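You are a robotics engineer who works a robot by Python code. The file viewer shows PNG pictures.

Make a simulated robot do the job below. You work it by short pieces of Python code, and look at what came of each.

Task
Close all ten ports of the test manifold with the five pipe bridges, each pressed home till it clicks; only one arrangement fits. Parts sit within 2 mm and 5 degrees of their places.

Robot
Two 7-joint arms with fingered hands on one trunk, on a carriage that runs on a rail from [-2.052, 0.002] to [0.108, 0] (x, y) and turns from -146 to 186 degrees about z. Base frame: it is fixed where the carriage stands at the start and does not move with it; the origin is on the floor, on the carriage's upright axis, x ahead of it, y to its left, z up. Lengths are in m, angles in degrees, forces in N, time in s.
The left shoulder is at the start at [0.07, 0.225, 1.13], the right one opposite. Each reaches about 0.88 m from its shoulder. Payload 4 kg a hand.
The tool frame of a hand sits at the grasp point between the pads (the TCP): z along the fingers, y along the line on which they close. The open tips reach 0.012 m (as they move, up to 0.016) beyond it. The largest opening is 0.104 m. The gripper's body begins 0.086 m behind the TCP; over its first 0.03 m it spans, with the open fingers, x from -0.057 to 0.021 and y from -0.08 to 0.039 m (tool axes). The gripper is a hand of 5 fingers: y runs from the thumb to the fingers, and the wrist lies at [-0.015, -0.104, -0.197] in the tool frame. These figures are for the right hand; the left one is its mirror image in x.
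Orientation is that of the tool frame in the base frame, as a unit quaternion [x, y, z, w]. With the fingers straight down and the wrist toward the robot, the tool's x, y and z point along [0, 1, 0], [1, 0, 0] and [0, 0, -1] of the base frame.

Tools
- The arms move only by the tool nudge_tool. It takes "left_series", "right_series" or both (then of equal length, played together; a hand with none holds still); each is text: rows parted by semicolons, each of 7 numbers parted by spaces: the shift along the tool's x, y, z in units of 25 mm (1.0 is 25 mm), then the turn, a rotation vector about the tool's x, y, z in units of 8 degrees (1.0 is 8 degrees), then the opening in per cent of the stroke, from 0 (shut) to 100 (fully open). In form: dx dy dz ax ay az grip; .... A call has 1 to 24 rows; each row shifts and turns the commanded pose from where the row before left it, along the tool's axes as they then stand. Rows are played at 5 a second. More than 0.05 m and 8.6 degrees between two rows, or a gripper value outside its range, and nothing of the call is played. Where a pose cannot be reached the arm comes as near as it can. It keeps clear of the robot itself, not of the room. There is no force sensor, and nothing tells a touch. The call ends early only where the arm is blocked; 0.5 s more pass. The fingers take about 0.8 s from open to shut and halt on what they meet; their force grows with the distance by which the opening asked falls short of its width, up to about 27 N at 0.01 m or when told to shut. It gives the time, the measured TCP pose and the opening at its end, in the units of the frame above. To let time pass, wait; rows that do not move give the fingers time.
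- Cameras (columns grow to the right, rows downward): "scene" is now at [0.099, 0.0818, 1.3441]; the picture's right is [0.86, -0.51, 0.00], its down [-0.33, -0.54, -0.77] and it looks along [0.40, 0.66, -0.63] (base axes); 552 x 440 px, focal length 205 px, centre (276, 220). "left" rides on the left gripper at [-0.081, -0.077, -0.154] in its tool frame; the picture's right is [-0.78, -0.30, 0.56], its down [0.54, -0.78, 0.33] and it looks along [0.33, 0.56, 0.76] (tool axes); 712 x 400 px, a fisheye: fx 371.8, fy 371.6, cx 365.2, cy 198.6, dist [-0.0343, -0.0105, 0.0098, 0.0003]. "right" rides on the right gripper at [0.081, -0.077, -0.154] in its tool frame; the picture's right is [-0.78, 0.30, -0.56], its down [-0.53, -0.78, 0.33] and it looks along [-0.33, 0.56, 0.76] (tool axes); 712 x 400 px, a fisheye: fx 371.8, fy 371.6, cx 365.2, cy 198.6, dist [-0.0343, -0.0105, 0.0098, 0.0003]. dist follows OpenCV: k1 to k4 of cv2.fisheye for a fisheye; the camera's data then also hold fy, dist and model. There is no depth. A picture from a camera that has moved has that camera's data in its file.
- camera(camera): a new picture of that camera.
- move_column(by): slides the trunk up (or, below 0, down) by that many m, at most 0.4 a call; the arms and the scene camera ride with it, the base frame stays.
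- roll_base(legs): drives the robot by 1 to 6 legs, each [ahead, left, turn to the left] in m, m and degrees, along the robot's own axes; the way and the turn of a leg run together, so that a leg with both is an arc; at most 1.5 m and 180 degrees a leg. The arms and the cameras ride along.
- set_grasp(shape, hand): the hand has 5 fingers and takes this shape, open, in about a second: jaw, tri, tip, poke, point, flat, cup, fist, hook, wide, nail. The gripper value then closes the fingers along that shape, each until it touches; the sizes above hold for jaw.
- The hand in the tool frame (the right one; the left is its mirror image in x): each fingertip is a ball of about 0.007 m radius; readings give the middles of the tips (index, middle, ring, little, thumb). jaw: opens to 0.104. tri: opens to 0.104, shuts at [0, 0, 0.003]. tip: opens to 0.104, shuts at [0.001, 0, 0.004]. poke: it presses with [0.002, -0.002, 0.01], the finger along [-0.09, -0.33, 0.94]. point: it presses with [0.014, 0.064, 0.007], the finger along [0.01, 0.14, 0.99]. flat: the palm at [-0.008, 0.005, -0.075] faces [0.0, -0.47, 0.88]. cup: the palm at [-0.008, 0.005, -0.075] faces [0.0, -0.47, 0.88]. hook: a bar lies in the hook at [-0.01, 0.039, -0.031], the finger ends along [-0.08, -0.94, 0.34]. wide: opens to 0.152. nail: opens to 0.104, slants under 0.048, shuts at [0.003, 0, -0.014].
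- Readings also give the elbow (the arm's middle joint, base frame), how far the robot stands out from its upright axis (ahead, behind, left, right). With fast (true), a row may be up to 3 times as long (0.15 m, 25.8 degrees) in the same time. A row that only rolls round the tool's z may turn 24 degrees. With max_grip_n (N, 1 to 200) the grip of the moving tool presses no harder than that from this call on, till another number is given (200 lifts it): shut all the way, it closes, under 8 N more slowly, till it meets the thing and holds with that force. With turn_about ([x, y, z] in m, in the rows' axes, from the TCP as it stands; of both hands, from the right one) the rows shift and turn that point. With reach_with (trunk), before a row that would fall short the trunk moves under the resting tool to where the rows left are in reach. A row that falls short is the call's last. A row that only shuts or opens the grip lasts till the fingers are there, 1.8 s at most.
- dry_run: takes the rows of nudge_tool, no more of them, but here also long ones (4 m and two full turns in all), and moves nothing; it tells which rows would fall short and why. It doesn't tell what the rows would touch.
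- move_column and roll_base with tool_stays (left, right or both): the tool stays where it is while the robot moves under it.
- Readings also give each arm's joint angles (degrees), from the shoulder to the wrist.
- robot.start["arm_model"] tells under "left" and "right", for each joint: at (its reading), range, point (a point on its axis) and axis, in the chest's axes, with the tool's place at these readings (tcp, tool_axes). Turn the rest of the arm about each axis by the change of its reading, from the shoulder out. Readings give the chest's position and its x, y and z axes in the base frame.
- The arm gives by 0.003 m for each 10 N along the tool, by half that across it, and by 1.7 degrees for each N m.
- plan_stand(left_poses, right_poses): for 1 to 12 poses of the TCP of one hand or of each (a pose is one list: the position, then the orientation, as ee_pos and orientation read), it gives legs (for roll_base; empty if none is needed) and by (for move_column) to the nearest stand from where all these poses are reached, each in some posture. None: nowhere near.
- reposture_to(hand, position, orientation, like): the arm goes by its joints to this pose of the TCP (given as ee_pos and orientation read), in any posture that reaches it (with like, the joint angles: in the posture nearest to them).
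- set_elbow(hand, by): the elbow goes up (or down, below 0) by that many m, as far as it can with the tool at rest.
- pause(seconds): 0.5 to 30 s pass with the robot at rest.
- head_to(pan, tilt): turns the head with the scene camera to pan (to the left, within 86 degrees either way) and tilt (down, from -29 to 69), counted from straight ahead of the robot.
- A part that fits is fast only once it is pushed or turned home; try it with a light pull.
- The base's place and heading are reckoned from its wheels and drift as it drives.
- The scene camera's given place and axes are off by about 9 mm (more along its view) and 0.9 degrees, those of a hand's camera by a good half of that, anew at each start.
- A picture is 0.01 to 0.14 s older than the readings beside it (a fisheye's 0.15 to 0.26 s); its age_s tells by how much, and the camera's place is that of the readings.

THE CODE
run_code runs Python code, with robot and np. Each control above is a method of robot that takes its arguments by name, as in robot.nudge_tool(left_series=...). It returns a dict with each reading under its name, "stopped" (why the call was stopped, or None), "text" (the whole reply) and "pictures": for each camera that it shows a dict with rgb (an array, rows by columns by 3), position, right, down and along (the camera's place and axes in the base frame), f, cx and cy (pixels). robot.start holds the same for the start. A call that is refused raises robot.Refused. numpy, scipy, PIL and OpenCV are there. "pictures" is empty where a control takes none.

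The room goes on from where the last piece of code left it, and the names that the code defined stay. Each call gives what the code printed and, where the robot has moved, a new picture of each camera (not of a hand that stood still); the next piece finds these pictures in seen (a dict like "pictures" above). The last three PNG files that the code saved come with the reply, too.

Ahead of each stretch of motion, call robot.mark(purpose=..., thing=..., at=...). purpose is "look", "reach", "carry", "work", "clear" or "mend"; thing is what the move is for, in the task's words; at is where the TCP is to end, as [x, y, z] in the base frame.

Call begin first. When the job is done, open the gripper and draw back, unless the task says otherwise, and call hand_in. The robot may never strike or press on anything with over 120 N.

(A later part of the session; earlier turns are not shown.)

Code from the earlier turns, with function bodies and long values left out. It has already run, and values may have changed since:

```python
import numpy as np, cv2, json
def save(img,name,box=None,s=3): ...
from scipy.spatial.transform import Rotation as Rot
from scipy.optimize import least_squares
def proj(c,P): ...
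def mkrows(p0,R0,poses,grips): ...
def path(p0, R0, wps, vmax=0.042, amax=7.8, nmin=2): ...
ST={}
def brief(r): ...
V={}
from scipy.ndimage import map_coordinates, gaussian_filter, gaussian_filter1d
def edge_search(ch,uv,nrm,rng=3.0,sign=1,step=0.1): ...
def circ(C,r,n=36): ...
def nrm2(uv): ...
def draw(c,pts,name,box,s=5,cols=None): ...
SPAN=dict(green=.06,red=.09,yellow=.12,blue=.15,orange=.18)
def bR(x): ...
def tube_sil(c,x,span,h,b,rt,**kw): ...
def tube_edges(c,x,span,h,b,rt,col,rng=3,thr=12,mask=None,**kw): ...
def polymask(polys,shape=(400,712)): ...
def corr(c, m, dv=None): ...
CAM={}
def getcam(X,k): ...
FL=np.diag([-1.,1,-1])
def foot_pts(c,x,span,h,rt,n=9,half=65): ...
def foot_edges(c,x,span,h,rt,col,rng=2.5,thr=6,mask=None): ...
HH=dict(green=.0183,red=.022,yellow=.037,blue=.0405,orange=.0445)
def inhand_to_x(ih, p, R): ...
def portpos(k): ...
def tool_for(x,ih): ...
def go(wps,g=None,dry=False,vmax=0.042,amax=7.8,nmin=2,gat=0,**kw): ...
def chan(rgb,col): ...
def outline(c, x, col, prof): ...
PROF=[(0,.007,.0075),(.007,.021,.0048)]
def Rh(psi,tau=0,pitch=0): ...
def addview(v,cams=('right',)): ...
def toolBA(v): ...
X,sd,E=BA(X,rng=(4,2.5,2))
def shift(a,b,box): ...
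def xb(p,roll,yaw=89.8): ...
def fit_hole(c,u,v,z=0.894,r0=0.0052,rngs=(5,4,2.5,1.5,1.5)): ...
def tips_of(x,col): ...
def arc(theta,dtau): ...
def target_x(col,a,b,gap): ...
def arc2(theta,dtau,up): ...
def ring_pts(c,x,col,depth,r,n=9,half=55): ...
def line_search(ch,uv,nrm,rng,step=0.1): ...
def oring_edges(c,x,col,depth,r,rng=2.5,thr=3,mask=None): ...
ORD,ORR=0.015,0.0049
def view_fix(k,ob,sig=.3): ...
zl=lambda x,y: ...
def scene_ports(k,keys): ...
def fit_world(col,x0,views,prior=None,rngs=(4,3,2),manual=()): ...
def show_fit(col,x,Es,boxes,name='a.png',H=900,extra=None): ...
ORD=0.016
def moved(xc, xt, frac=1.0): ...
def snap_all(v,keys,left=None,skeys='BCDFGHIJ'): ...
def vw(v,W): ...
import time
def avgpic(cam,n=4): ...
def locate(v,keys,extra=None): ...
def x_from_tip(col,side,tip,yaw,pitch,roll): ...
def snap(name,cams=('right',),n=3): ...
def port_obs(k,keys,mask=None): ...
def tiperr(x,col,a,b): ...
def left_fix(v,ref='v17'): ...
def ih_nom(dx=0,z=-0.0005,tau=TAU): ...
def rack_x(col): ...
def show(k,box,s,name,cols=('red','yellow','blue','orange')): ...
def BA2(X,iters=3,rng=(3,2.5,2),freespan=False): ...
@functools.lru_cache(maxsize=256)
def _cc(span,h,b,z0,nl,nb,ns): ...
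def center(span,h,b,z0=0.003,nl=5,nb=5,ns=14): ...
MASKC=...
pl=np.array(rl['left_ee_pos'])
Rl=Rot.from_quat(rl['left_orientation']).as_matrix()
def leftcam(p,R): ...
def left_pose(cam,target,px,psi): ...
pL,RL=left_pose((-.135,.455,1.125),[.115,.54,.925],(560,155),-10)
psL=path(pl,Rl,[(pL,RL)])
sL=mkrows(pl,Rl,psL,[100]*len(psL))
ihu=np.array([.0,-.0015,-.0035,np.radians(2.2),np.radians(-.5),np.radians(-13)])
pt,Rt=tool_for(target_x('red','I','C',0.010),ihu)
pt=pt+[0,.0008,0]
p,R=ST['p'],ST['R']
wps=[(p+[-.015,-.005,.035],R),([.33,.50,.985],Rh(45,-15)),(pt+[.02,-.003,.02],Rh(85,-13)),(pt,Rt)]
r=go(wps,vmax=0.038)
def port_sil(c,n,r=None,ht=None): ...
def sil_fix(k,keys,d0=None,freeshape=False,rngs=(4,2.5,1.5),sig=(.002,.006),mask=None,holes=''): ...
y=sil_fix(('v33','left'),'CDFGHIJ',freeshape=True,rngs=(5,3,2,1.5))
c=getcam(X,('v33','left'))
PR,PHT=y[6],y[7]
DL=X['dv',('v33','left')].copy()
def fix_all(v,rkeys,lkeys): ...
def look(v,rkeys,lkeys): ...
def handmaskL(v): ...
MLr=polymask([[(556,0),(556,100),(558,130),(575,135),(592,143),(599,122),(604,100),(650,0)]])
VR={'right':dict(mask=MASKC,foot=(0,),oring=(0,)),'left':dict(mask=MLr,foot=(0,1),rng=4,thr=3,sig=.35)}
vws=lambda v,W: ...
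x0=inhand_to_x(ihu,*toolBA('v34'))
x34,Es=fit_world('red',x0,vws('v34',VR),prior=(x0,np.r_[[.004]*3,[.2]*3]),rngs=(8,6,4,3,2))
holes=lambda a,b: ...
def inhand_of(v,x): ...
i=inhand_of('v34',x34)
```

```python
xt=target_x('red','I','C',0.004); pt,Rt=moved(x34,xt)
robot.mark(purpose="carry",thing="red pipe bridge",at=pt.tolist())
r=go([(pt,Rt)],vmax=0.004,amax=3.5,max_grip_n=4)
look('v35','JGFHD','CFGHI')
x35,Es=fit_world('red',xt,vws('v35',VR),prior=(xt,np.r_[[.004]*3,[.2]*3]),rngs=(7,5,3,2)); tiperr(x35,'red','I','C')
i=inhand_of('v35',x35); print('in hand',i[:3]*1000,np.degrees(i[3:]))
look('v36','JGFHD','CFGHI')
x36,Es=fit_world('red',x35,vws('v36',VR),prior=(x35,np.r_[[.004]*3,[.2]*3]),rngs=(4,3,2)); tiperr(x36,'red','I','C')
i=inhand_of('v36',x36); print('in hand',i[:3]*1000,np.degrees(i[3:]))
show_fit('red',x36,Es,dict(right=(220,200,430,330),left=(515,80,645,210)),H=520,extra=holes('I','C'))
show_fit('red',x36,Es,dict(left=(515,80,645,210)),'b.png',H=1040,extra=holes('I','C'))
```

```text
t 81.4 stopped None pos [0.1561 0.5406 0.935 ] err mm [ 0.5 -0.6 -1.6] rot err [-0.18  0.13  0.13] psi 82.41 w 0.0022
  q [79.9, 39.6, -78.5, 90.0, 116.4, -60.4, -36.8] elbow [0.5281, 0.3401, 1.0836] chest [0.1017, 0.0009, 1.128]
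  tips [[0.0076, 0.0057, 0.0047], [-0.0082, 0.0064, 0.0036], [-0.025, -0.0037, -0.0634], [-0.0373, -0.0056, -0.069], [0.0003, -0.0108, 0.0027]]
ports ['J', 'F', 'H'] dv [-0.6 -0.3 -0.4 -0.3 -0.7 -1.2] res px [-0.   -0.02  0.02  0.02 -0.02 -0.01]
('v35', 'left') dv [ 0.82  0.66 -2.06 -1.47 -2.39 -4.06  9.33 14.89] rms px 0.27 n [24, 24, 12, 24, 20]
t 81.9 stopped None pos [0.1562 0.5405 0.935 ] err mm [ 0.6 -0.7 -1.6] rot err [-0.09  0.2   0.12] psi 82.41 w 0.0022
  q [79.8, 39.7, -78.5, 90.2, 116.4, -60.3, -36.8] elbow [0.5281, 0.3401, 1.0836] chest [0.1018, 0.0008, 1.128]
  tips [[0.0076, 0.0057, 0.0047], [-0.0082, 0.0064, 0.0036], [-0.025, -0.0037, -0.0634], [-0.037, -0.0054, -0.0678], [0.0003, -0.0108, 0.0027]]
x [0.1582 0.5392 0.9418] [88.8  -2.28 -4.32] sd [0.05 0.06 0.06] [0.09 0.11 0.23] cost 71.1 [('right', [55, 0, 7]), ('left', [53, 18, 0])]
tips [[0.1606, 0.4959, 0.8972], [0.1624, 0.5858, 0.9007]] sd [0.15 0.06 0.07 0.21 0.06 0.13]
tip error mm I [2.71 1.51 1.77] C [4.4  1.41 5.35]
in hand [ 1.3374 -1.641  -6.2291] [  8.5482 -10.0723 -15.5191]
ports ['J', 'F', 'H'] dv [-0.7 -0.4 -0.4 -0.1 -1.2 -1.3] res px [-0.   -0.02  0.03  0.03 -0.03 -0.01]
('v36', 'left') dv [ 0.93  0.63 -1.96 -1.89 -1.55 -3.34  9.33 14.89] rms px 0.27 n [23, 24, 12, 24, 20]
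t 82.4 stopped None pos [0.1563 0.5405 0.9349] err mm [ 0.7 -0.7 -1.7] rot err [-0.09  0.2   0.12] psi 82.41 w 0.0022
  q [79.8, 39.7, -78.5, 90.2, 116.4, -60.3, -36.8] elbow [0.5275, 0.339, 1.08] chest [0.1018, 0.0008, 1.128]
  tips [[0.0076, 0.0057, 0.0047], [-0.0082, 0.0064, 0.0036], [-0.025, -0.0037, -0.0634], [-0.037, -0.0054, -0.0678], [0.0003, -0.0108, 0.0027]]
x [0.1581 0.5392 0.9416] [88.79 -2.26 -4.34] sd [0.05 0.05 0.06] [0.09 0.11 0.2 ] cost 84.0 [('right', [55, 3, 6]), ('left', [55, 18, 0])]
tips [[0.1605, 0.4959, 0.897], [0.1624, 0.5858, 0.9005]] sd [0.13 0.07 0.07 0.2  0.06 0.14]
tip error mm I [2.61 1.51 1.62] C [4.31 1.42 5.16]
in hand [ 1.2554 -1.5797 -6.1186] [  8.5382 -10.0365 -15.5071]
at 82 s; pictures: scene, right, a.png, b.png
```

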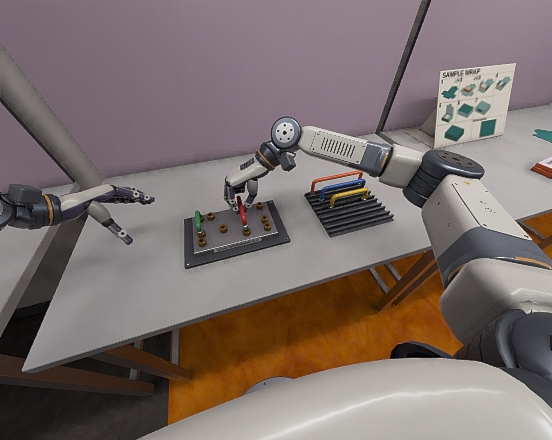

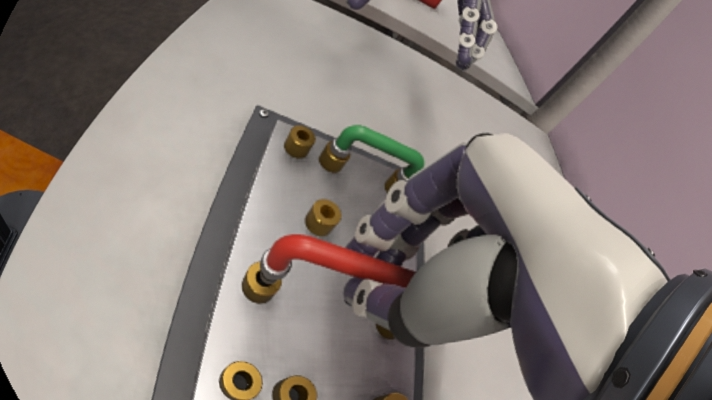

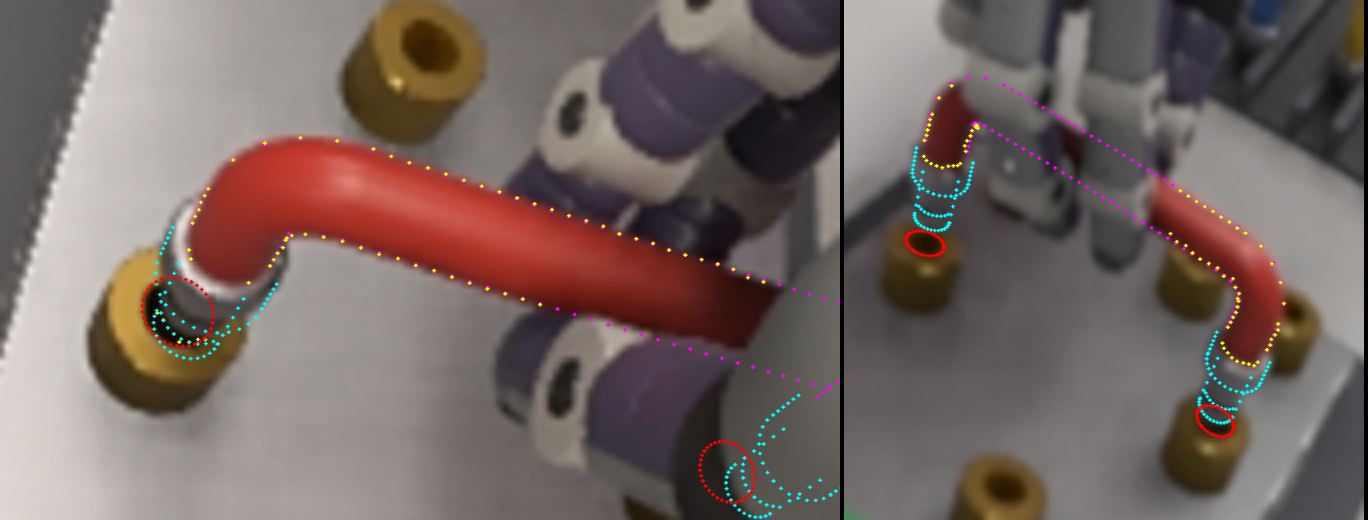

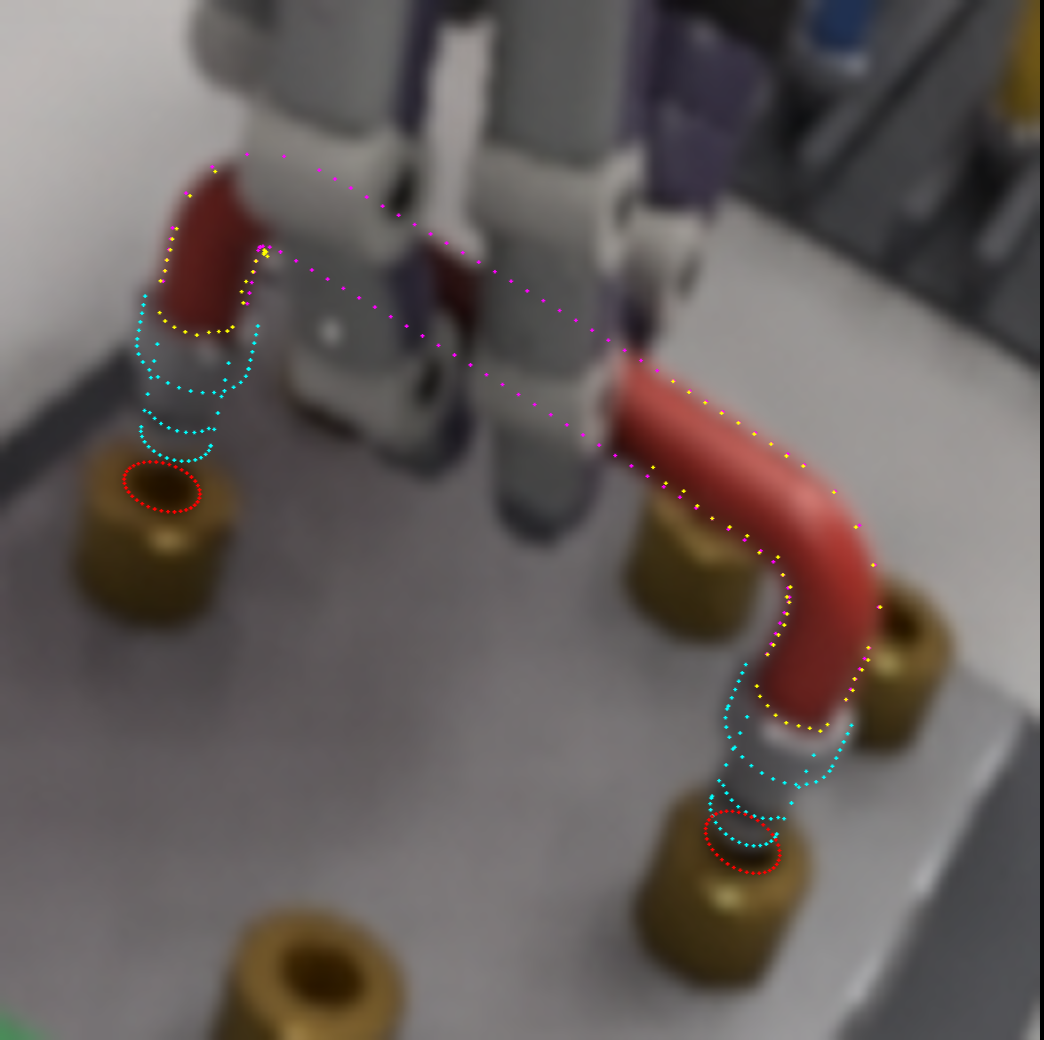

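```python
IH=inhand_of('v34',x34)
def measure(v,col,a,b,W,ih,rngs=(3,3,2,2),box=None):
    x0=inhand_to_x(ih,*toolBA(v)); x,Es=fit_world(col,x0,vws(v,W),prior=(x0,np.r_[[.004]*3,[.2]*3]),rngs=rngs); tiperr(x,col,a,b)
    i=inhand_of(v,x); print('in hand',(i[:3]*1000).round(2),np.degrees(i[3:]).round(2))
    if box:
        show_fit(col,x,Es,dict(right=box[0]),'a.png',H=900,extra=holes(a,b)); show_fit(col,x,Es,dict(left=box[1]),'b.png',H=1040,extra=holes(a,b))
    return x,i
BXr=((230,215,380,315),(515,80,645,210))
x35,i35=measure('v35','red','I','C',VR,IH)
x36,i36=measure('v36','red','I','C',VR,IH,box=BXr)
print(shift(V['v34']['right']['rgb'],V['v36']['right']['rgb'],(275,232,345,262)))
```

```text
x [0.1585 0.5392 0.9421] [88.37 -2.83  0.91] sd [0.05 0.06 0.05] [0.09 0.1  0.15] cost 94.9 [('right', [55, 9, 9]), ('left', [53, 18, 0])]
tips [[0.1566, 0.4964, 0.8969], [0.1592, 0.5863, 0.9014]] sd [0.09 0.06 0.08 0.17 0.05 0.12]
tip error mm I [-1.24  2.07  1.56] C [1.12 1.92 6.  ]
in hand [ 1.32 -1.86 -6.6 ] [  8.23 -10.69 -10.24]
x [0.1586 0.5393 0.9423] [88.51 -2.5   0.92] sd [0.05 0.05 0.07] [0.09 0.11 0.15] cost 92.3 [('right', [55, 9, 9]), ('left', [52, 18, 0])]
tips [[0.1568, 0.4963, 0.8974], [0.1592, 0.5861, 0.9013]] sd [0.09 0.06 0.09 0.18 0.05 0.12]
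tip error mm I [-1.03  1.89  2.  ] C [1.11 1.77 5.93]
in hand [ 1.21 -1.94 -6.89] [  8.31 -10.33 -10.22]
(array([ 0.38, -0.03], dtype=float32), 0.828)
at 82 s; pictures: a.png, b.png
```

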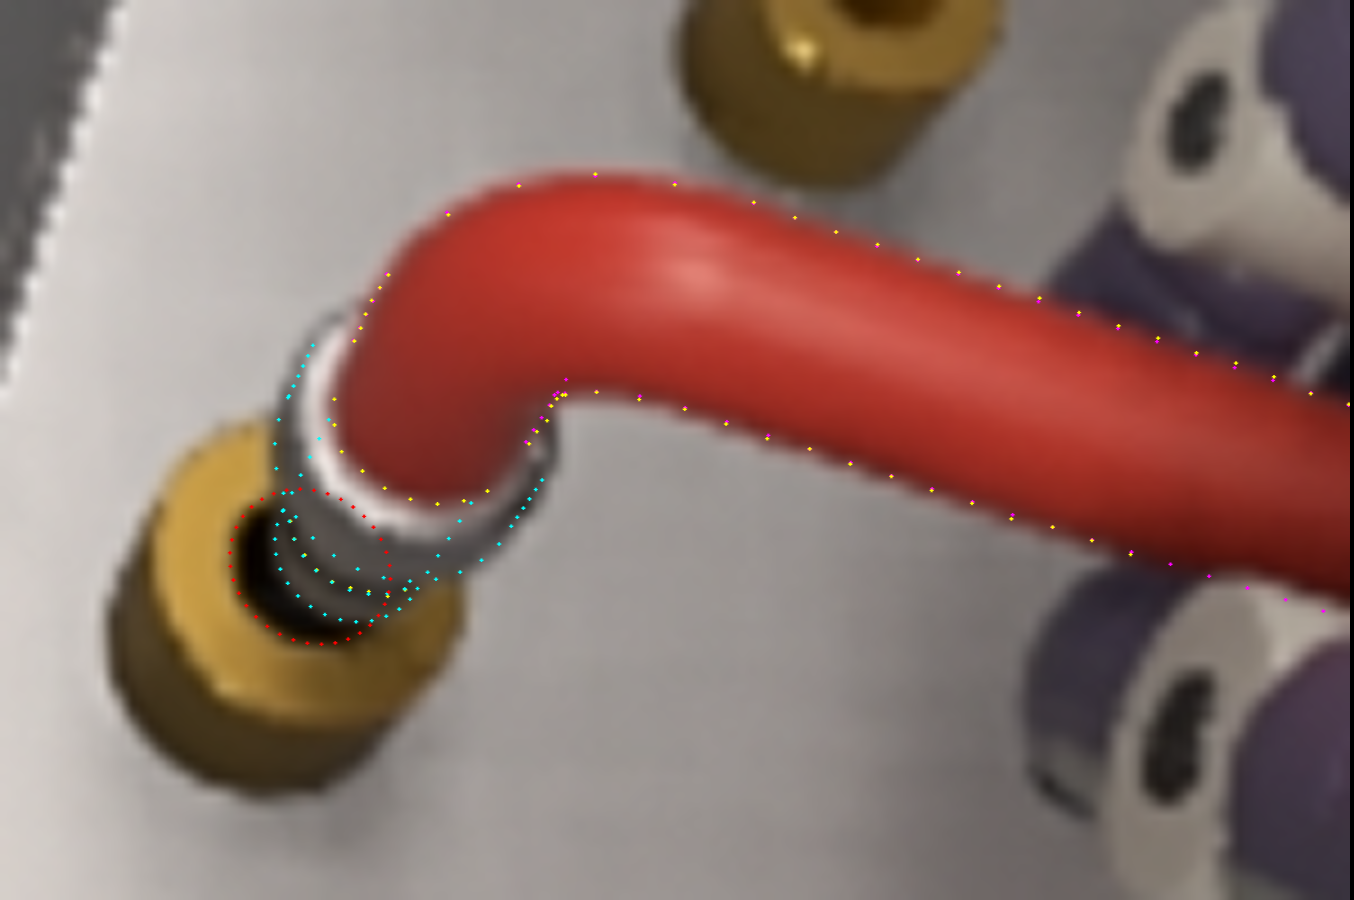

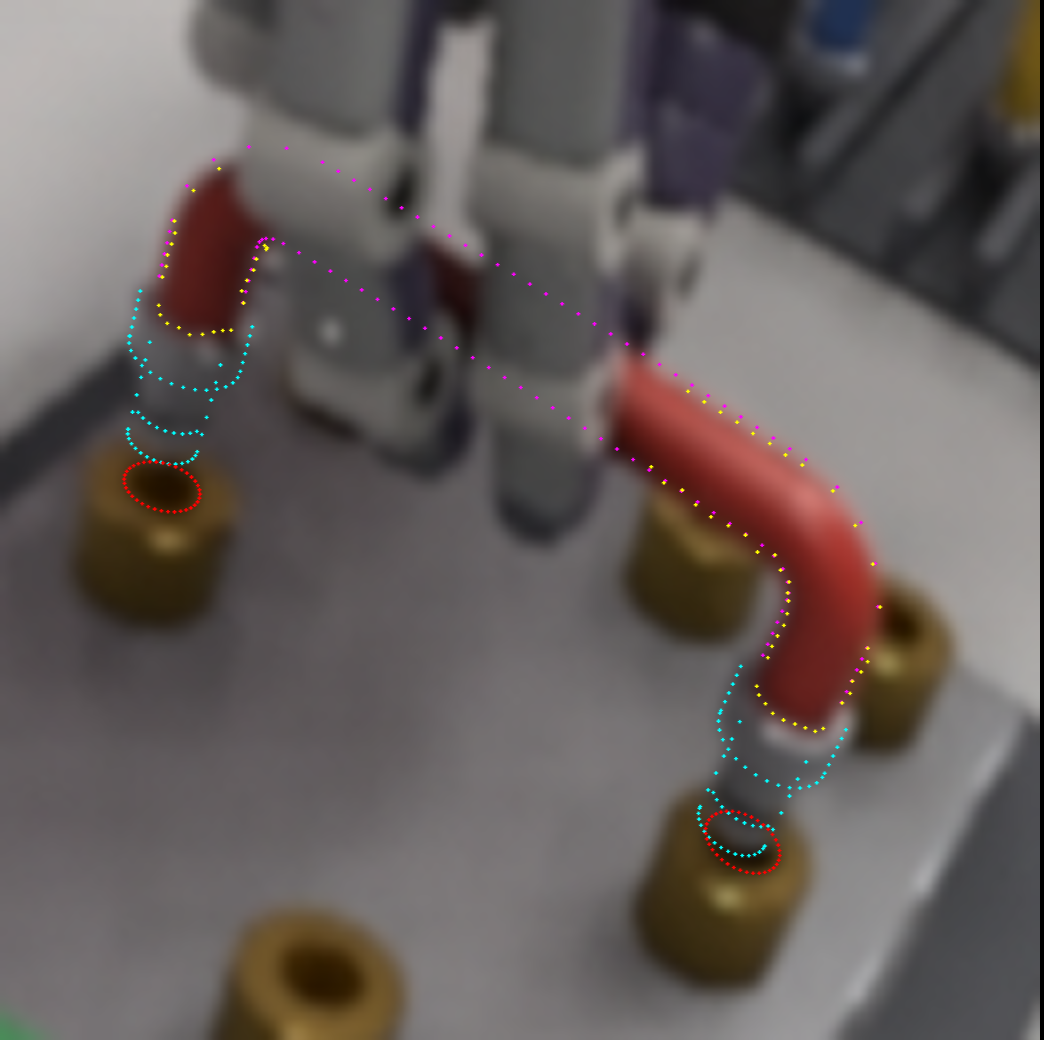

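```python
def isbrass(rgb,uv):
    a=np.stack([map_coordinates(rgb[...,i].astype(float),uv.T[::-1],order=1,mode='nearest') for i in range(3)],1); s=a.sum(1)+1e-6
    return (a[:,0]-a[:,2]>0.2*s)&(a[:,1]>0.6*a[:,0])&(a[:,1]<0.88*a[:,0])
def hole_edges(c,n,r,rng,mask=None):
    uv=proj(c,circ(portpos(n),r,20)); nr=nrm2(uv); t,g,ok=edge_search(c['rgb'][...,0].astype(float),uv,nr,rng=rng,sign=1); tg=uv+nr*t[:,None]
    ok&=(g>4)&isbrass(c['rgb'],tg+2*nr)
    inn=np.stack([map_coordinates(c['rgb'][...,i].astype(float),(tg-2.2*nr).T[::-1],order=1,mode='nearest') for i in range(3)],1)
    ok&=(inn[:,2]<32)|isbrass(c['rgb'],tg-2.2*nr)
    if mask is not None: ok&=map_coordinates(mask.astype(float),tg.T[::-1],order=0,mode='nearest')<.5
    return tg,nr,ok
def sil_edges(c,n,r,ht,rng,mask=None):
    ch=chan(c['rgb'],'brass'); uv=proj(c,port_sil(c,n,r,ht)); nr=nrm2(uv); t,g,ok=edge_search(ch,uv,nr,rng=rng,sign=-1); tg=uv+nr*t[:,None]
    out=map_coordinates(np.abs(ch)+np.abs(chan(c['rgb'],'green')),(tg+nr*3).T[::-1],order=1,mode='nearest'); ok&=(g>4)&(out<22)&isbrass(c['rgb'],tg-2.2*nr)
    if mask is not None: ok&=map_coordinates(mask.astype(float),tg.T[::-1],order=0,mode='nearest')<.5
    return tg,nr,ok
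NUI=dict(right=np.array([.0056,0,.0052,.0101,.0145]),left=np.array([.0052,-.0003,.0046,.00933,.0149]))  # tube r, foot offset, hole r, port r, port height
FREE='BCDFGHIJ'; DONE={}
def joint(v,col,a,b,W,x0,rngs=(3,2.5,2),free=None,box=None,quiet=False):
    free=free or FREE; cams=list(W); sp=SPAN[col]
    y=np.r_[x0,X['dv',(v,'right')],X['dv',(v,'left')],NUI['right'],NUI['left'],HH[col],X['shape'][0]]; y0=y.copy(); y0[6:12]=0; y0[12:18]=DL
    sg=np.r_[[.004]*3,[.2]*3,[.0012]*3,[.005]*3,[.0006]*3,[.0015]*3,[.0002,.0002,.0002,.0004,.0005],[.0003,.0003,.0003,.0003,.0003],.0004,.0004]
    def parts(y): return y[:6],{'right':(corr(CAM[v,'right'],X['m_right'],y[6:12]),y[18:23]),'left':(corr(CAM[v,'left'],X['m_left'],y[12:18]),y[23:28])},y[28],y[29]
    for rg in rngs:
        x,cs,h,bb=parts(y); Ed={}
        for k in cams:
            c,nu=cs[k]; o=W[k]; m=o.get('mask'); r_=min(rg,o.get('rng',9))
            e=[tube_edges(c,x,sp,h,bb,nu[0],col,rng=r_,thr=o.get('thr',5),mask=m,ns=30),foot_edges(c,x,sp,h+nu[1],nu[0],col,rng=r_,thr=o.get('thr',5),mask=m),oring_edges(c,x,col,ORD,ORR,rng=r_,mask=m)]
            for j,nm in ((1,'foot'),(2,'oring')): e[j]=(e[j][0],e[j][1],e[j][2]&np.repeat([s_ in o.get(nm,()) for s_ in (0,1)],9))
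            pm=o.get('pmask',m); he={n:hole_edges(c,n,nu[2],min(rg,2),pm) for n in free}; se={n:sil_edges(c,n,nu[3],nu[4],min(rg,2),pm) for n in (free if k=='right' else free+'AE')}
            Ed[k]=(e,{n:q for n,q in he.items() if q[2].sum()>4},{n:q for n,q in se.items() if q[2].sum()>4})
        def f(y,split=False):
            x,cs,h,bb=parts(y); out=[]; lab=[]
            for k in cams:
                c,nu=cs[k]; e,he,se=Ed[k]; s_=W[k].get('sig',.4)
                L=[(tube_sil(c,x,sp,h,bb,nu[0],ns=30)[0],e[0],s_,'tube'),(proj(c,foot_pts(c,x,sp,h+nu[1],nu[0])[0]),e[1],s_,'foot'),(proj(c,foot_pts(c,x,sp,h+ORD,ORR,half=55)[0]),e[2],s_*.8,'oring')]
                L+=[(proj(c,circ(portpos(n),nu[2],20)),q,.3,'hole') for n,q in he.items()]+[(proj(c,port_sil(c,n,nu[3],nu[4])),q,.45,'sil') for n,q in se.items()]
                for uv,(tg,n,ok),s_,nm in L:
                    d=np.sum((uv-tg)*n,1)[ok]; lab.append((k,nm,d)); d=d/s_; out.append(np.sign(d)*np.sqrt(2*np.log1p(d*d/2)))
            if split: return lab
            return np.concatenate(out+[(y-y0)/sg])
        s=least_squares(f,y,x_scale=1e-3,max_nfev=12); y=s.x
    x,cs,h,bb=parts(y); X['dv',(v,'right')]=y[6:12]; X['dv',(v,'left')]=y[12:18]
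    lab=f(y,True); rep={}
    for k,nm,d in lab: rep.setdefault(k[0]+'.'+nm,[]).append(d)
    C=np.linalg.inv(s.jac.T@s.jac)[:6,:6]; Jt=np.array([(tips_of(x+np.eye(6)[i]*1e-6,col)-tips_of(x,col)).ravel()/1e-6 for i in range(6)]).T
    print(v,'x',x[:3],np.degrees(x[3:]).round(2),'h %.1f b %.1f'%(h*1000,bb*1000),'nui',(y[18:28]*1000).round(2))
    print('   rms',{k:(len(np.concatenate(d)),round(float(np.sqrt(np.mean(np.concatenate(d)**2))),2)) for k,d in rep.items() if len(np.concatenate(d))},'tip sd',(np.sqrt(np.diag(Jt@C@Jt.T))*1000).round(2))
    xe=x.copy(); xe[:3]-=bR(x)[:,2]*(h-HH[col]); tiperr(xe,col,a,b)
    i=inhand_of(v,xe); print('   in hand',(i[:3]*1000).round(2),np.degrees(i[3:]).round(2),'dvR',(y[6:12]*1000).round(1))
    if box:
        for k,bx,nm in (('right',box[0],'a.png'),('left',box[1],'b.png')):
            c,nu=cs[k]; e,he,se=Ed[k]; allq=list(e)+list(he.values())+list(se.values())
            draw(c,[tube_sil(c,x,sp,h,bb,nu[0],ns=30)[0],np.concatenate([q[0][q[2]] for q in allq]),outline(c,xe,col,PROF),proj(c,holes(a,b))],nm,bx,max(2,min(1400//(bx[2]-bx[0]),1000//(bx[3]-bx[1]))),cols=[(255,0,255),(255,255,0),(0,255,255),(255,0,0)])
    return xe,i
MASKH=polymask([[(341,295),(345,245),(360,210),(392,178),(405,162),(470,132),(500,130),(712,270),(712,400),(520,400),(512,325),(480,342),(420,360),(388,345),(346,325)]])
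VR={'right':dict(mask=MASKC,pmask=MASKH,foot=(0,),oring=(0,)),'left':dict(mask=MLr,foot=(0,1),rng=4,thr=3,sig=.35)}
t0=time.time()
x34,i34=joint('v34','red','I','C',VR,x34)
x35,i35=joint('v35','red','I','C',VR,x35)
x36,i36=joint('v36','red','I','C',VR,x36,box=((200,110,440,400),(515,80,645,210))); print(time.time()-t0)
```

```text
v34 x [0.1583 0.5377 0.9506] [95.24 -8.24  1.99] h 21.8 b 10.8 nui [ 5.68  0.05  5.19  9.97 15.03  5.1  -0.28  4.69  9.51 14.82]
   rms {'r.tube': (54, 0.22), 'r.foot': (9, 0.13), 'r.oring': (8, 0.41), 'r.hole': (87, 0.24), 'r.sil': (99, 0.44), 'l.tube': (61, 0.4), 'l.foot': (18, 0.3), 'l.hole': (109, 0.22), 'l.sil': (174, 0.39)} tip sd [0.17 0.08 0.12 0.27 0.08 0.16]
tip error mm I [2.51 4.97 6.43] C [-5.83  3.67 19.32]
   in hand [ 0.42 -1.46 -5.55] [  9.2   -7.1  -11.28] dvR [-1.3  0.3  0.   4.2 -0.2 -2. ]
v35 x [0.1582 0.5393 0.9421] [88.85 -2.13  0.39] h 21.5 b 10.9 nui [ 5.66  0.12  5.19  9.95 15.    5.36 -0.46  4.8   9.47 14.77]
   rms {'r.tube': (55, 0.22), 'r.foot': (9, 0.24), 'r.oring': (8, 0.29), 'r.hole': (76, 0.22), 'r.sil': (90, 0.41), 'l.tube': (53, 0.28), 'l.foot': (18, 0.26), 'l.hole': (86, 0.23), 'l.sil': (150, 0.37)} tip sd [0.17 0.08 0.13 0.25 0.08 0.18]
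tip error mm I [-0.83  1.52  2.56] C [0.79 1.44 5.9 ]
   in hand [ 1.02 -1.45 -6.46] [  8.52  -9.68 -10.69] dvR [-0.6 -0.6  0.2  3.8 -2.6 -1.3]
v36 x [0.1583 0.5392 0.942 ] [88.78 -2.38  0.69] h 21.6 b 10.9 nui [ 5.67  0.03  5.2   9.93 15.09  5.32 -0.35  4.76  9.48 14.81]
   rms {'r.tube': (55, 0.22), 'r.foot': (9, 0.18), 'r.oring': (9, 0.24), 'r.hole': (79, 0.22), 'r.sil': (92, 0.39), 'l.tube': (54, 0.4), 'l.foot': (18, 0.25), 'l.hole': (82, 0.26), 'l.sil': (150, 0.4)} tip sd [0.16 0.08 0.13 0.25 0.08 0.2 ]
tip error mm I [-1.    1.66  2.24] C [0.73 1.56 5.98]
   in hand [ 1.03 -1.59 -6.65] [  8.47  -9.87 -10.45] dvR [-0.7 -0.6 -0.   5.2 -1.7 -1.1]
67.68739795684814
at 82 s; pictures: a.png, b.png
```

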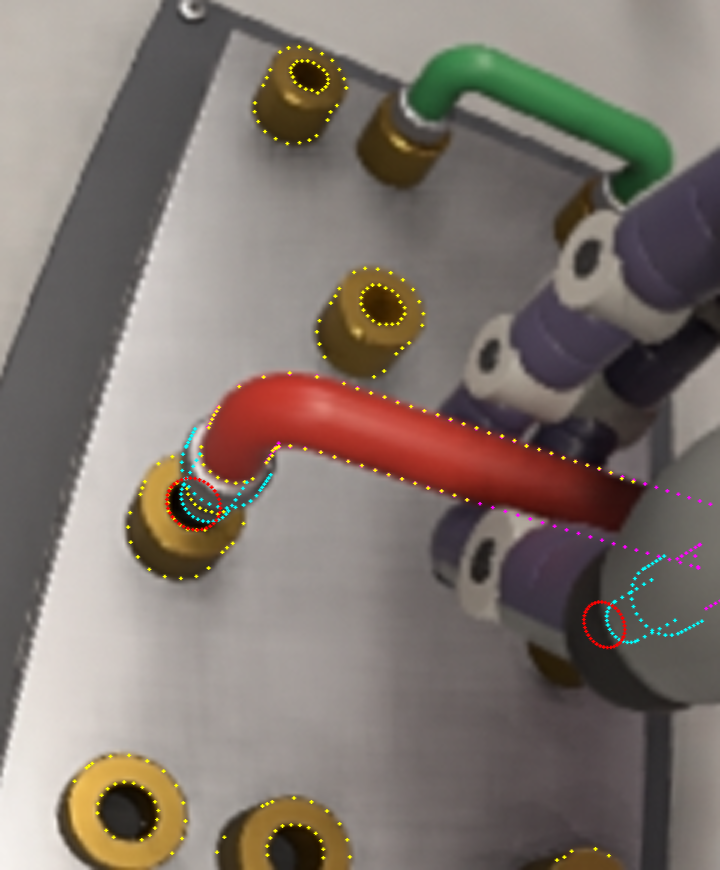

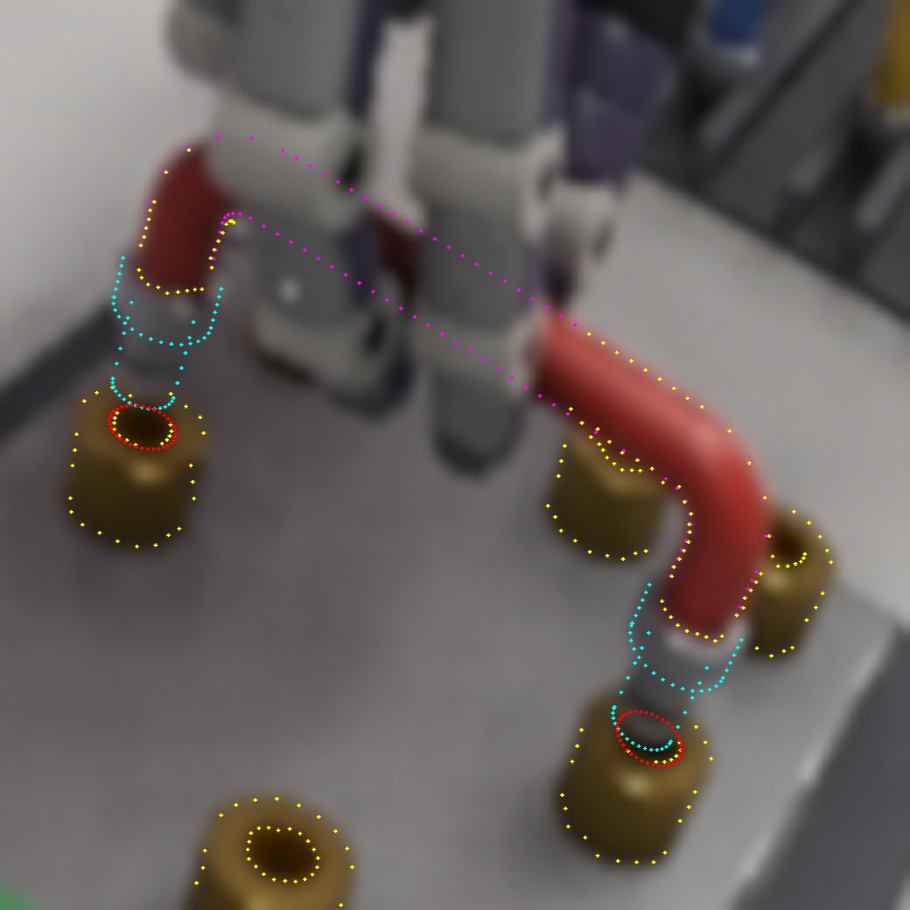

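```python
xm=(x35+x36)/2; xt=target_x('red','I','C',0.003); pt,Rt=moved(xm,xt)
robot.mark(purpose="carry",thing="red pipe bridge",at=pt.tolist())
r=go([(pt,Rt)],vmax=0.003,amax=2)
look('v37','JGFHD','CFGHI')
x37,i37=joint('v37','red','I','C',VR,inhand_to_x(i36,*toolBA('v37')),box=BXr)
```

```text
t 83.2 stopped None pos [0.1551 0.5391 0.9363] err mm [-0.2 -1.9  0.9] rot err [0.02 0.23 0.19] psi 83.40 w 0.0019
  q [79.8, 38.3, -78.4, 87.8, 117.9, -62.9, -37.6] elbow [0.5194, 0.3464, 1.0829] chest [0.1018, 0.0008, 1.128]
  tips [[0.0076, 0.0057, 0.0047], [-0.0078, 0.0072, 0.0039], [-0.025, -0.0037, -0.0634], [-0.037, -0.0054, -0.0678], [-0.0007, -0.0109, 0.0033]]
ports ['J', 'F', 'H'] dv [-0.1  0.2 -0.9  1.4 -3.9 -2. ] res px [ 0.   -0.01 -0.01 -0.    0.01  0.02]
('v37', 'left') dv [ 1.01  0.8  -2.23 -2.32 -2.36 -3.51  9.33 14.89] rms px 0.26 n [20, 24, 14, 24, 21]
t 83.7 stopped None pos [0.1551 0.5393 0.9365] err mm [-0.2 -1.7  1.1] rot err [0.1  0.15 0.19] psi 83.39 w 0.0018
  q [79.9, 38.3, -78.4, 87.8, 117.8, -62.9, -37.6] elbow [0.5194, 0.3464, 1.0829] chest [0.1018, 0.0008, 1.128]
  tips [[0.0076, 0.0057, 0.0047], [-0.0083, 0.0072, 0.0042], [-0.025, -0.0037, -0.0634], [-0.037, -0.0054, -0.0678], [-0.0007, -0.0111, 0.003]]
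v37 x [0.1572 0.5392 0.9408] [94.53 -0.49  6.32] h 21.0 b 11.0 nui [ 5.65  0.01  5.2   9.91 15.09  5.29 -0.52  4.77  9.45 14.98]
   rms {'r.tube': (52, 0.33), 'r.foot': (3, 1.13), 'r.oring': (9, 0.84), 'r.hole': (69, 0.27), 'r.sil': (87, 0.45), 'l.tube': (56, 0.38), 'l.foot': (18, 0.39), 'l.hole': (83, 0.23), 'l.sil': (147, 0.39)} tip sd [0.17 0.08 0.14 0.27 0.09 0.19]
tip error mm I [-1.7  -0.05  3.27] C [-9.   -0.33  4.04]
   in hand [ 0.41 -1.25 -7.14] [12.96 -8.77 -5.06] dvR [ 0.1 -0.2 -0.9 13.2  0.8 -0.8]
at 84 s; pictures: scene, a.png, b.png
```

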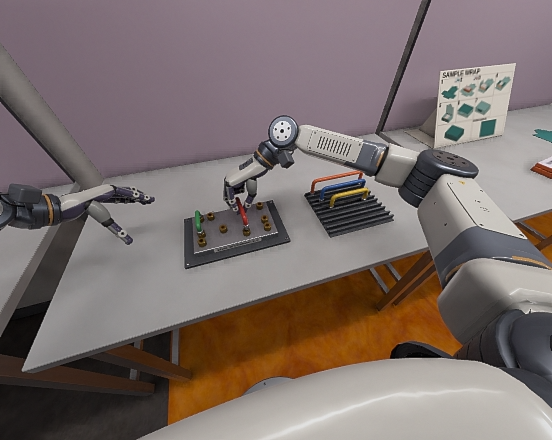

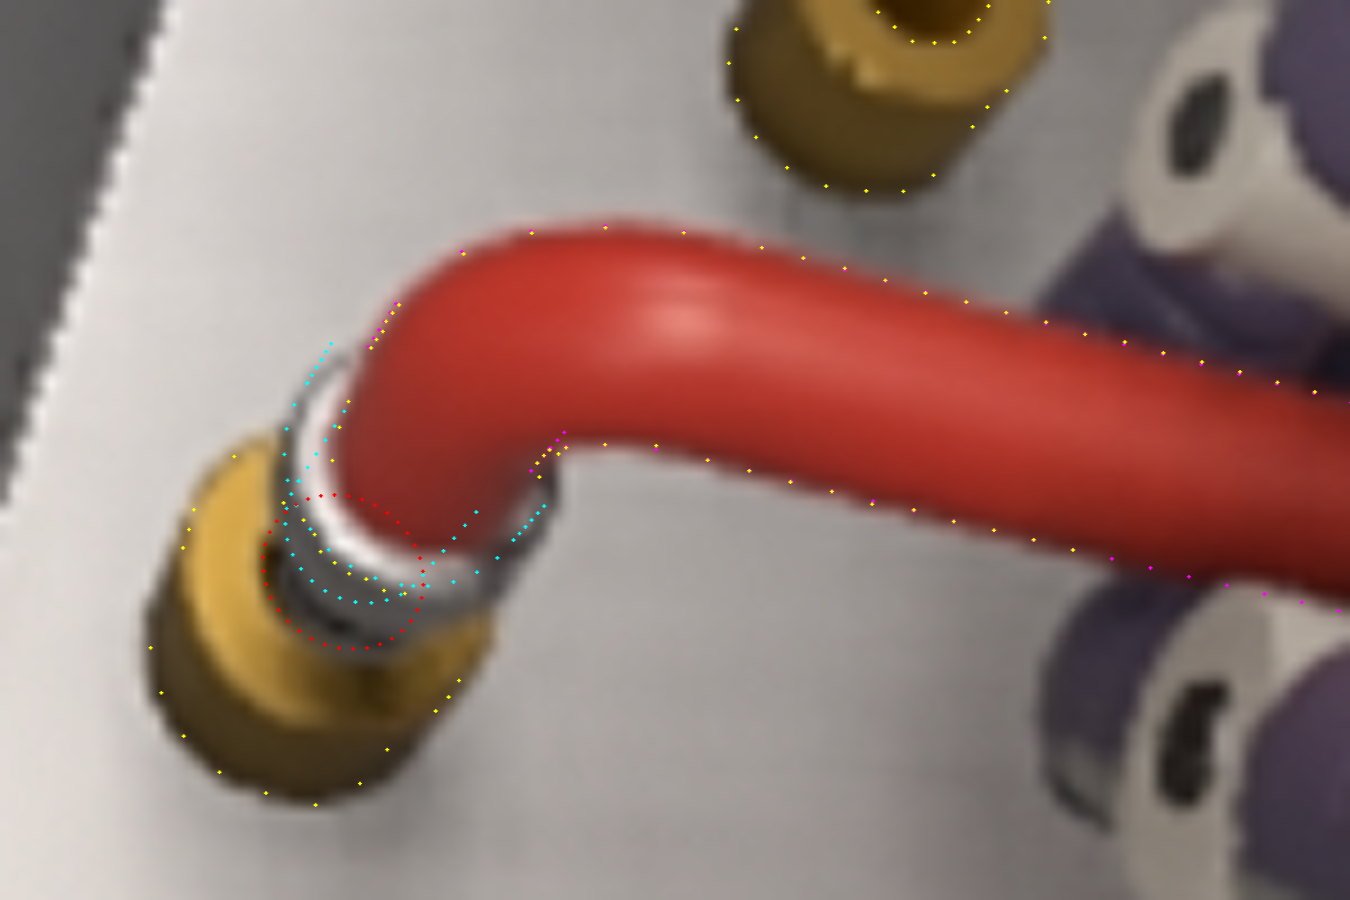

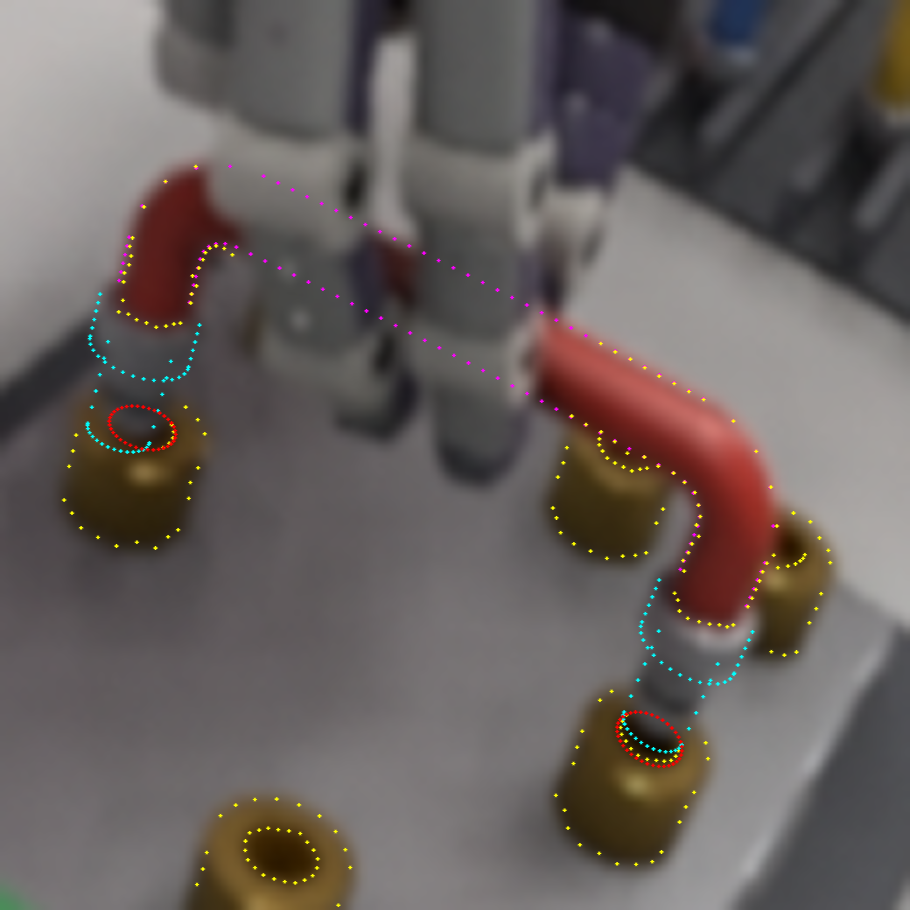

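```python
import io, contextlib
def score(col,x,v,W):
    sc_=0
    for k,o in W.items():
        c=getcam(X,(v,k)); nu=NUI[k]; m=o.get('mask'); sp,h=SPAN[col],HH[col]; bb=X['shape'][0]
        e=[tube_edges(c,x,sp,h,bb,nu[0],col,rng=2,thr=o.get('thr',5),mask=m,ns=30),foot_edges(c,x,sp,h+nu[1],nu[0],col,rng=2,thr=o.get('thr',5),mask=m),oring_edges(c,x,col,ORD,ORR,rng=2,mask=m)]
        uv=[tube_sil(c,x,sp,h,bb,nu[0],ns=30)[0],proj(c,foot_pts(c,x,sp,h+nu[1],nu[0])[0]),proj(c,ring_pts(c,x,col,ORD,ORR)[0])]
        for j,nm in enumerate(('','foot','oring')):
            ok=e[j][2] if j==0 else e[j][2]&np.repeat([s_ in o.get(nm,()) for s_ in (0,1)],9)
            d=np.sum((uv[j]-e[j][0])*e[j][1],1)[ok]; sc_+=np.exp(-d*d/(2*.5**2)).sum()*(1,2,1)[j]
    return sc_
def best_start(v,col,W,x0,rolls=(-8,-4,0,4,8),yaws=(0,)):
    res=[]
    for dy in yaws:
      for dr in rolls:
        xs=x0.copy(); xs[5]+=np.radians(dr); xs[3]+=np.radians(dy)
        with contextlib.redirect_stdout(io.StringIO()): x,_=fit_world(col,xs,vws(v,W),prior=(xs,np.r_[[.004]*3,[.2]*3]),rngs=(7,4,3,2))
        res.append((score(col,x,v,W),x))
    res.sort(key=lambda t:-t[0]); print('scores',[round(t[0]) for t in res]); return res[0][1]
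locate('v37','JGFHD')
xs=best_start('v37','red',VR,x37,rolls=(-12,-8,-4,0))
x37,i37=joint('v37','red','I','C',VR,xs,rngs=(2.5,2),box=BXr)
```

```text
ports ['J', 'F', 'H'] dv [-0.1  0.2 -0.9  1.4 -3.9 -2. ] res px [ 0.   -0.01 -0.01 -0.    0.01  0.02]
scores [137, 137, 137, 136]
v37 x [0.1571 0.5392 0.9407] [94.34 -0.41  0.56] h 21.6 b 10.7 nui [ 5.66  0.    5.2   9.93 15.05  5.27 -0.39  4.79  9.44 15.01]
   rms {'r.tube': (53, 0.24), 'r.foot': (9, 0.29), 'r.oring': (8, 1.12), 'r.hole': (69, 0.25), 'r.sil': (86, 0.42), 'l.tube': (56, 0.3), 'l.foot': (18, 0.34), 'l.hole': (83, 0.22), 'l.sil': (147, 0.38)} tip sd [0.18 0.08 0.14 0.27 0.08 0.19]
tip error mm I [2.26 0.22 2.44] C [-4.75 -0.04  3.09]
   in hand [ 0.56 -1.24 -6.4 ] [ 12.84  -9.05 -10.72] dvR [ 0.  -0.  -0.9  7.5 -1.1 -1.2]
at 84 s; pictures: a.png, b.png
```

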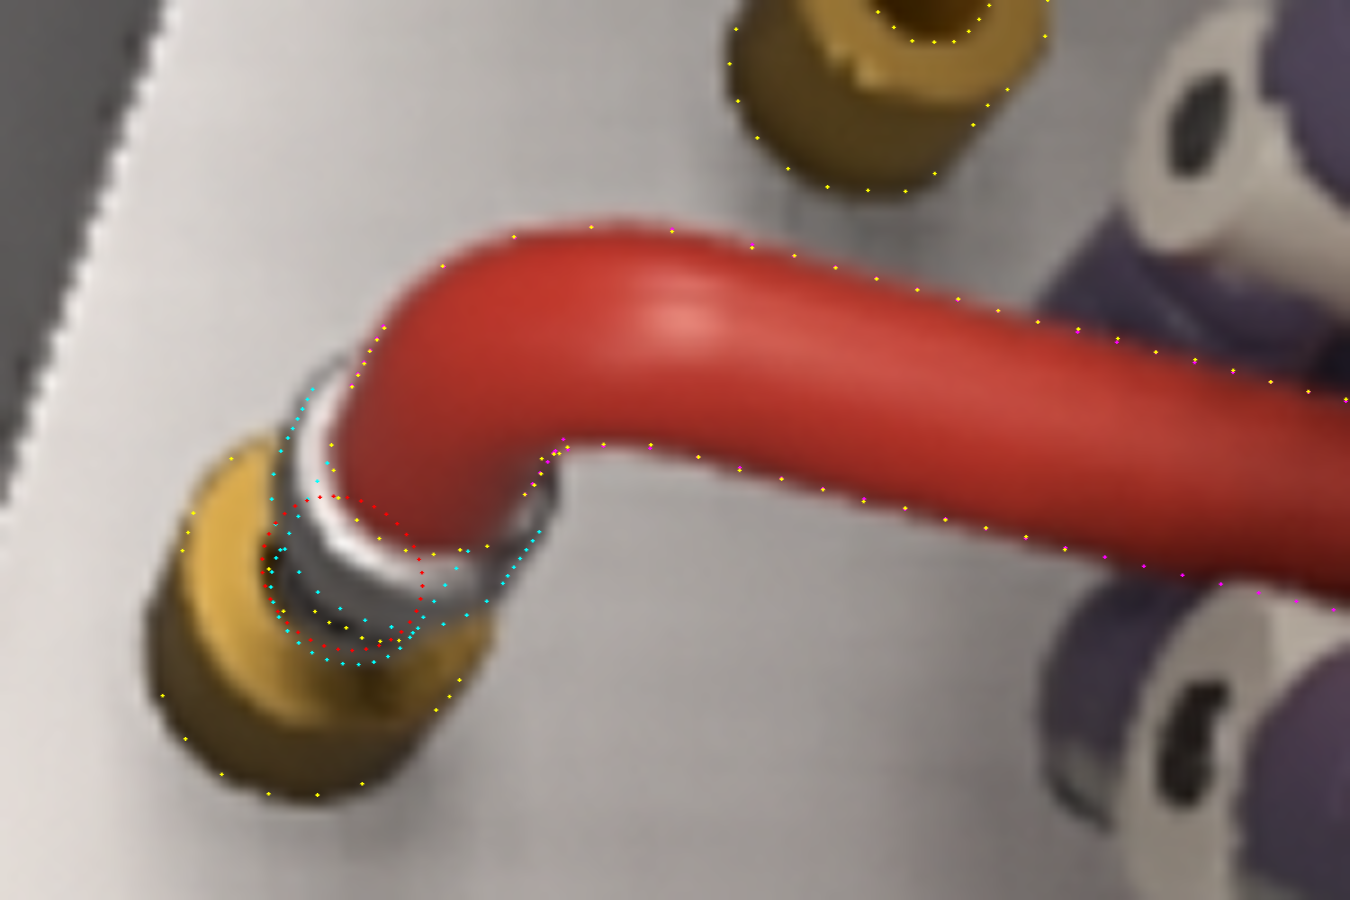

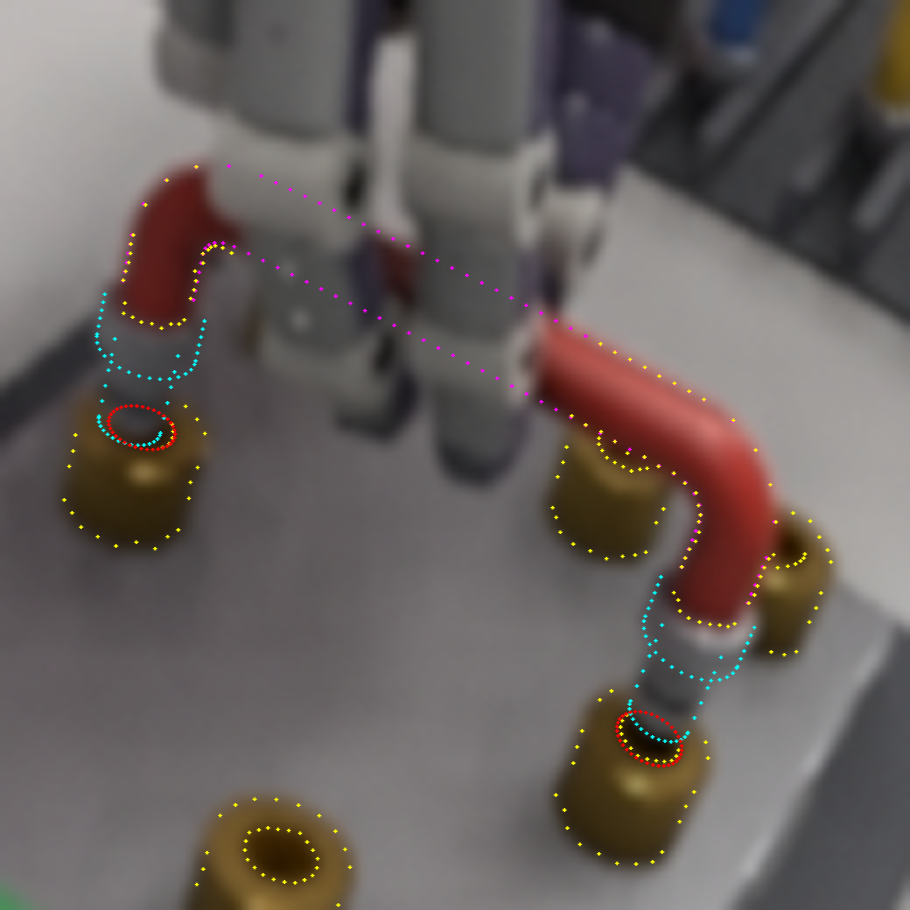

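```python
xt=target_x('red','I','C',0.0025); pt,Rt=moved(x37,xt)
r=go([(pt,Rt)],vmax=0.002,amax=1.6)
look('v38','JGFHD','CFGHI')
def meas(v,col,a,b,W,ih,box=None,rolls=(-4,0,4),yaws=(0,),free=None):
    xs=best_start(v,col,W,inhand_to_x(ih,*toolBA(v)),rolls,yaws); return joint(v,col,a,b,W,xs,rngs=(2.5,2),box=box,free=free)
x38,i38=meas('v38','red','I','C',VR,i37,BXr)
```

```text
t 84.9 stopped None pos [0.1567 0.5411 0.936 ] err mm [ 0.4 -0.2  0.9] rot err [-0.1   0.34 -0.02] psi 78.62 w 0.0012
  q [80.3, 39.7, -79.2, 90.2, 115.4, -60.0, -31.9] elbow [0.5238, 0.3411, 1.0846] chest [0.1019, 0.0007, 1.128]
  tips [[0.0076, 0.0057, 0.0047], [-0.0082, 0.0057, 0.0041], [-0.0247, -0.0062, -0.0608], [-0.0375, -0.0072, -0.0669], [-0.0007, -0.0111, 0.003]]
ports ['J', 'F', 'H'] dv [-0.1 -0.6 -0.6  0.6 -2.8 -2.2] res px [-0.    0.   -0.02 -0.02  0.01  0.02]
('v38', 'left') dv [ 0.7   0.48 -1.99 -1.85 -1.89 -2.94  9.32 14.89] rms px 0.28 n [21, 23, 12, 23, 19]
t 85.4 stopped None pos [0.1566 0.5411 0.9361] err mm [ 0.3 -0.2  1. ] rot err [-0.09  0.34  0.07] psi 78.71 w 0.0012
  q [80.3, 39.7, -79.2, 90.2, 115.5, -60.0, -32.0] elbow [0.5238, 0.3411, 1.0846] chest [0.1019, 0.0007, 1.128]
  tips [[0.0076, 0.0057, 0.0047], [-0.0082, 0.0057, 0.0041], [-0.0247, -0.0062, -0.0608], [-0.0375, -0.0072, -0.0669], [-0.0007, -0.0111, 0.003]]
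scores [137, 137, 125]
v38 x [0.1587 0.5398 0.9411] [89.07 -1.75  3.24] h 21.7 b 10.6 nui [ 5.67  0.01  5.21  9.97 14.94  5.27 -0.41  4.79  9.46 14.77]
   rms {'r.tube': (52, 0.2), 'r.foot': (9, 0.17), 'r.oring': (6, 0.12), 'r.hole': (81, 0.19), 'r.sil': (94, 0.47), 'l.tube': (52, 0.32), 'l.foot': (18, 0.16), 'l.hole': (76, 0.3), 'l.sil': (149, 0.44)} tip sd [0.15 0.08 0.13 0.24 0.08 0.19]
tip error mm I [-2.23  1.83  1.79] C [-0.96  1.78  4.54]
   in hand [ 1.   -1.48 -7.05] [ 12.63 -11.22  -7.62] dvR [-0.  -0.8 -0.5  4.8 -1.4 -2.1]
at 85 s; pictures: scene, right, a.png, b.png
```

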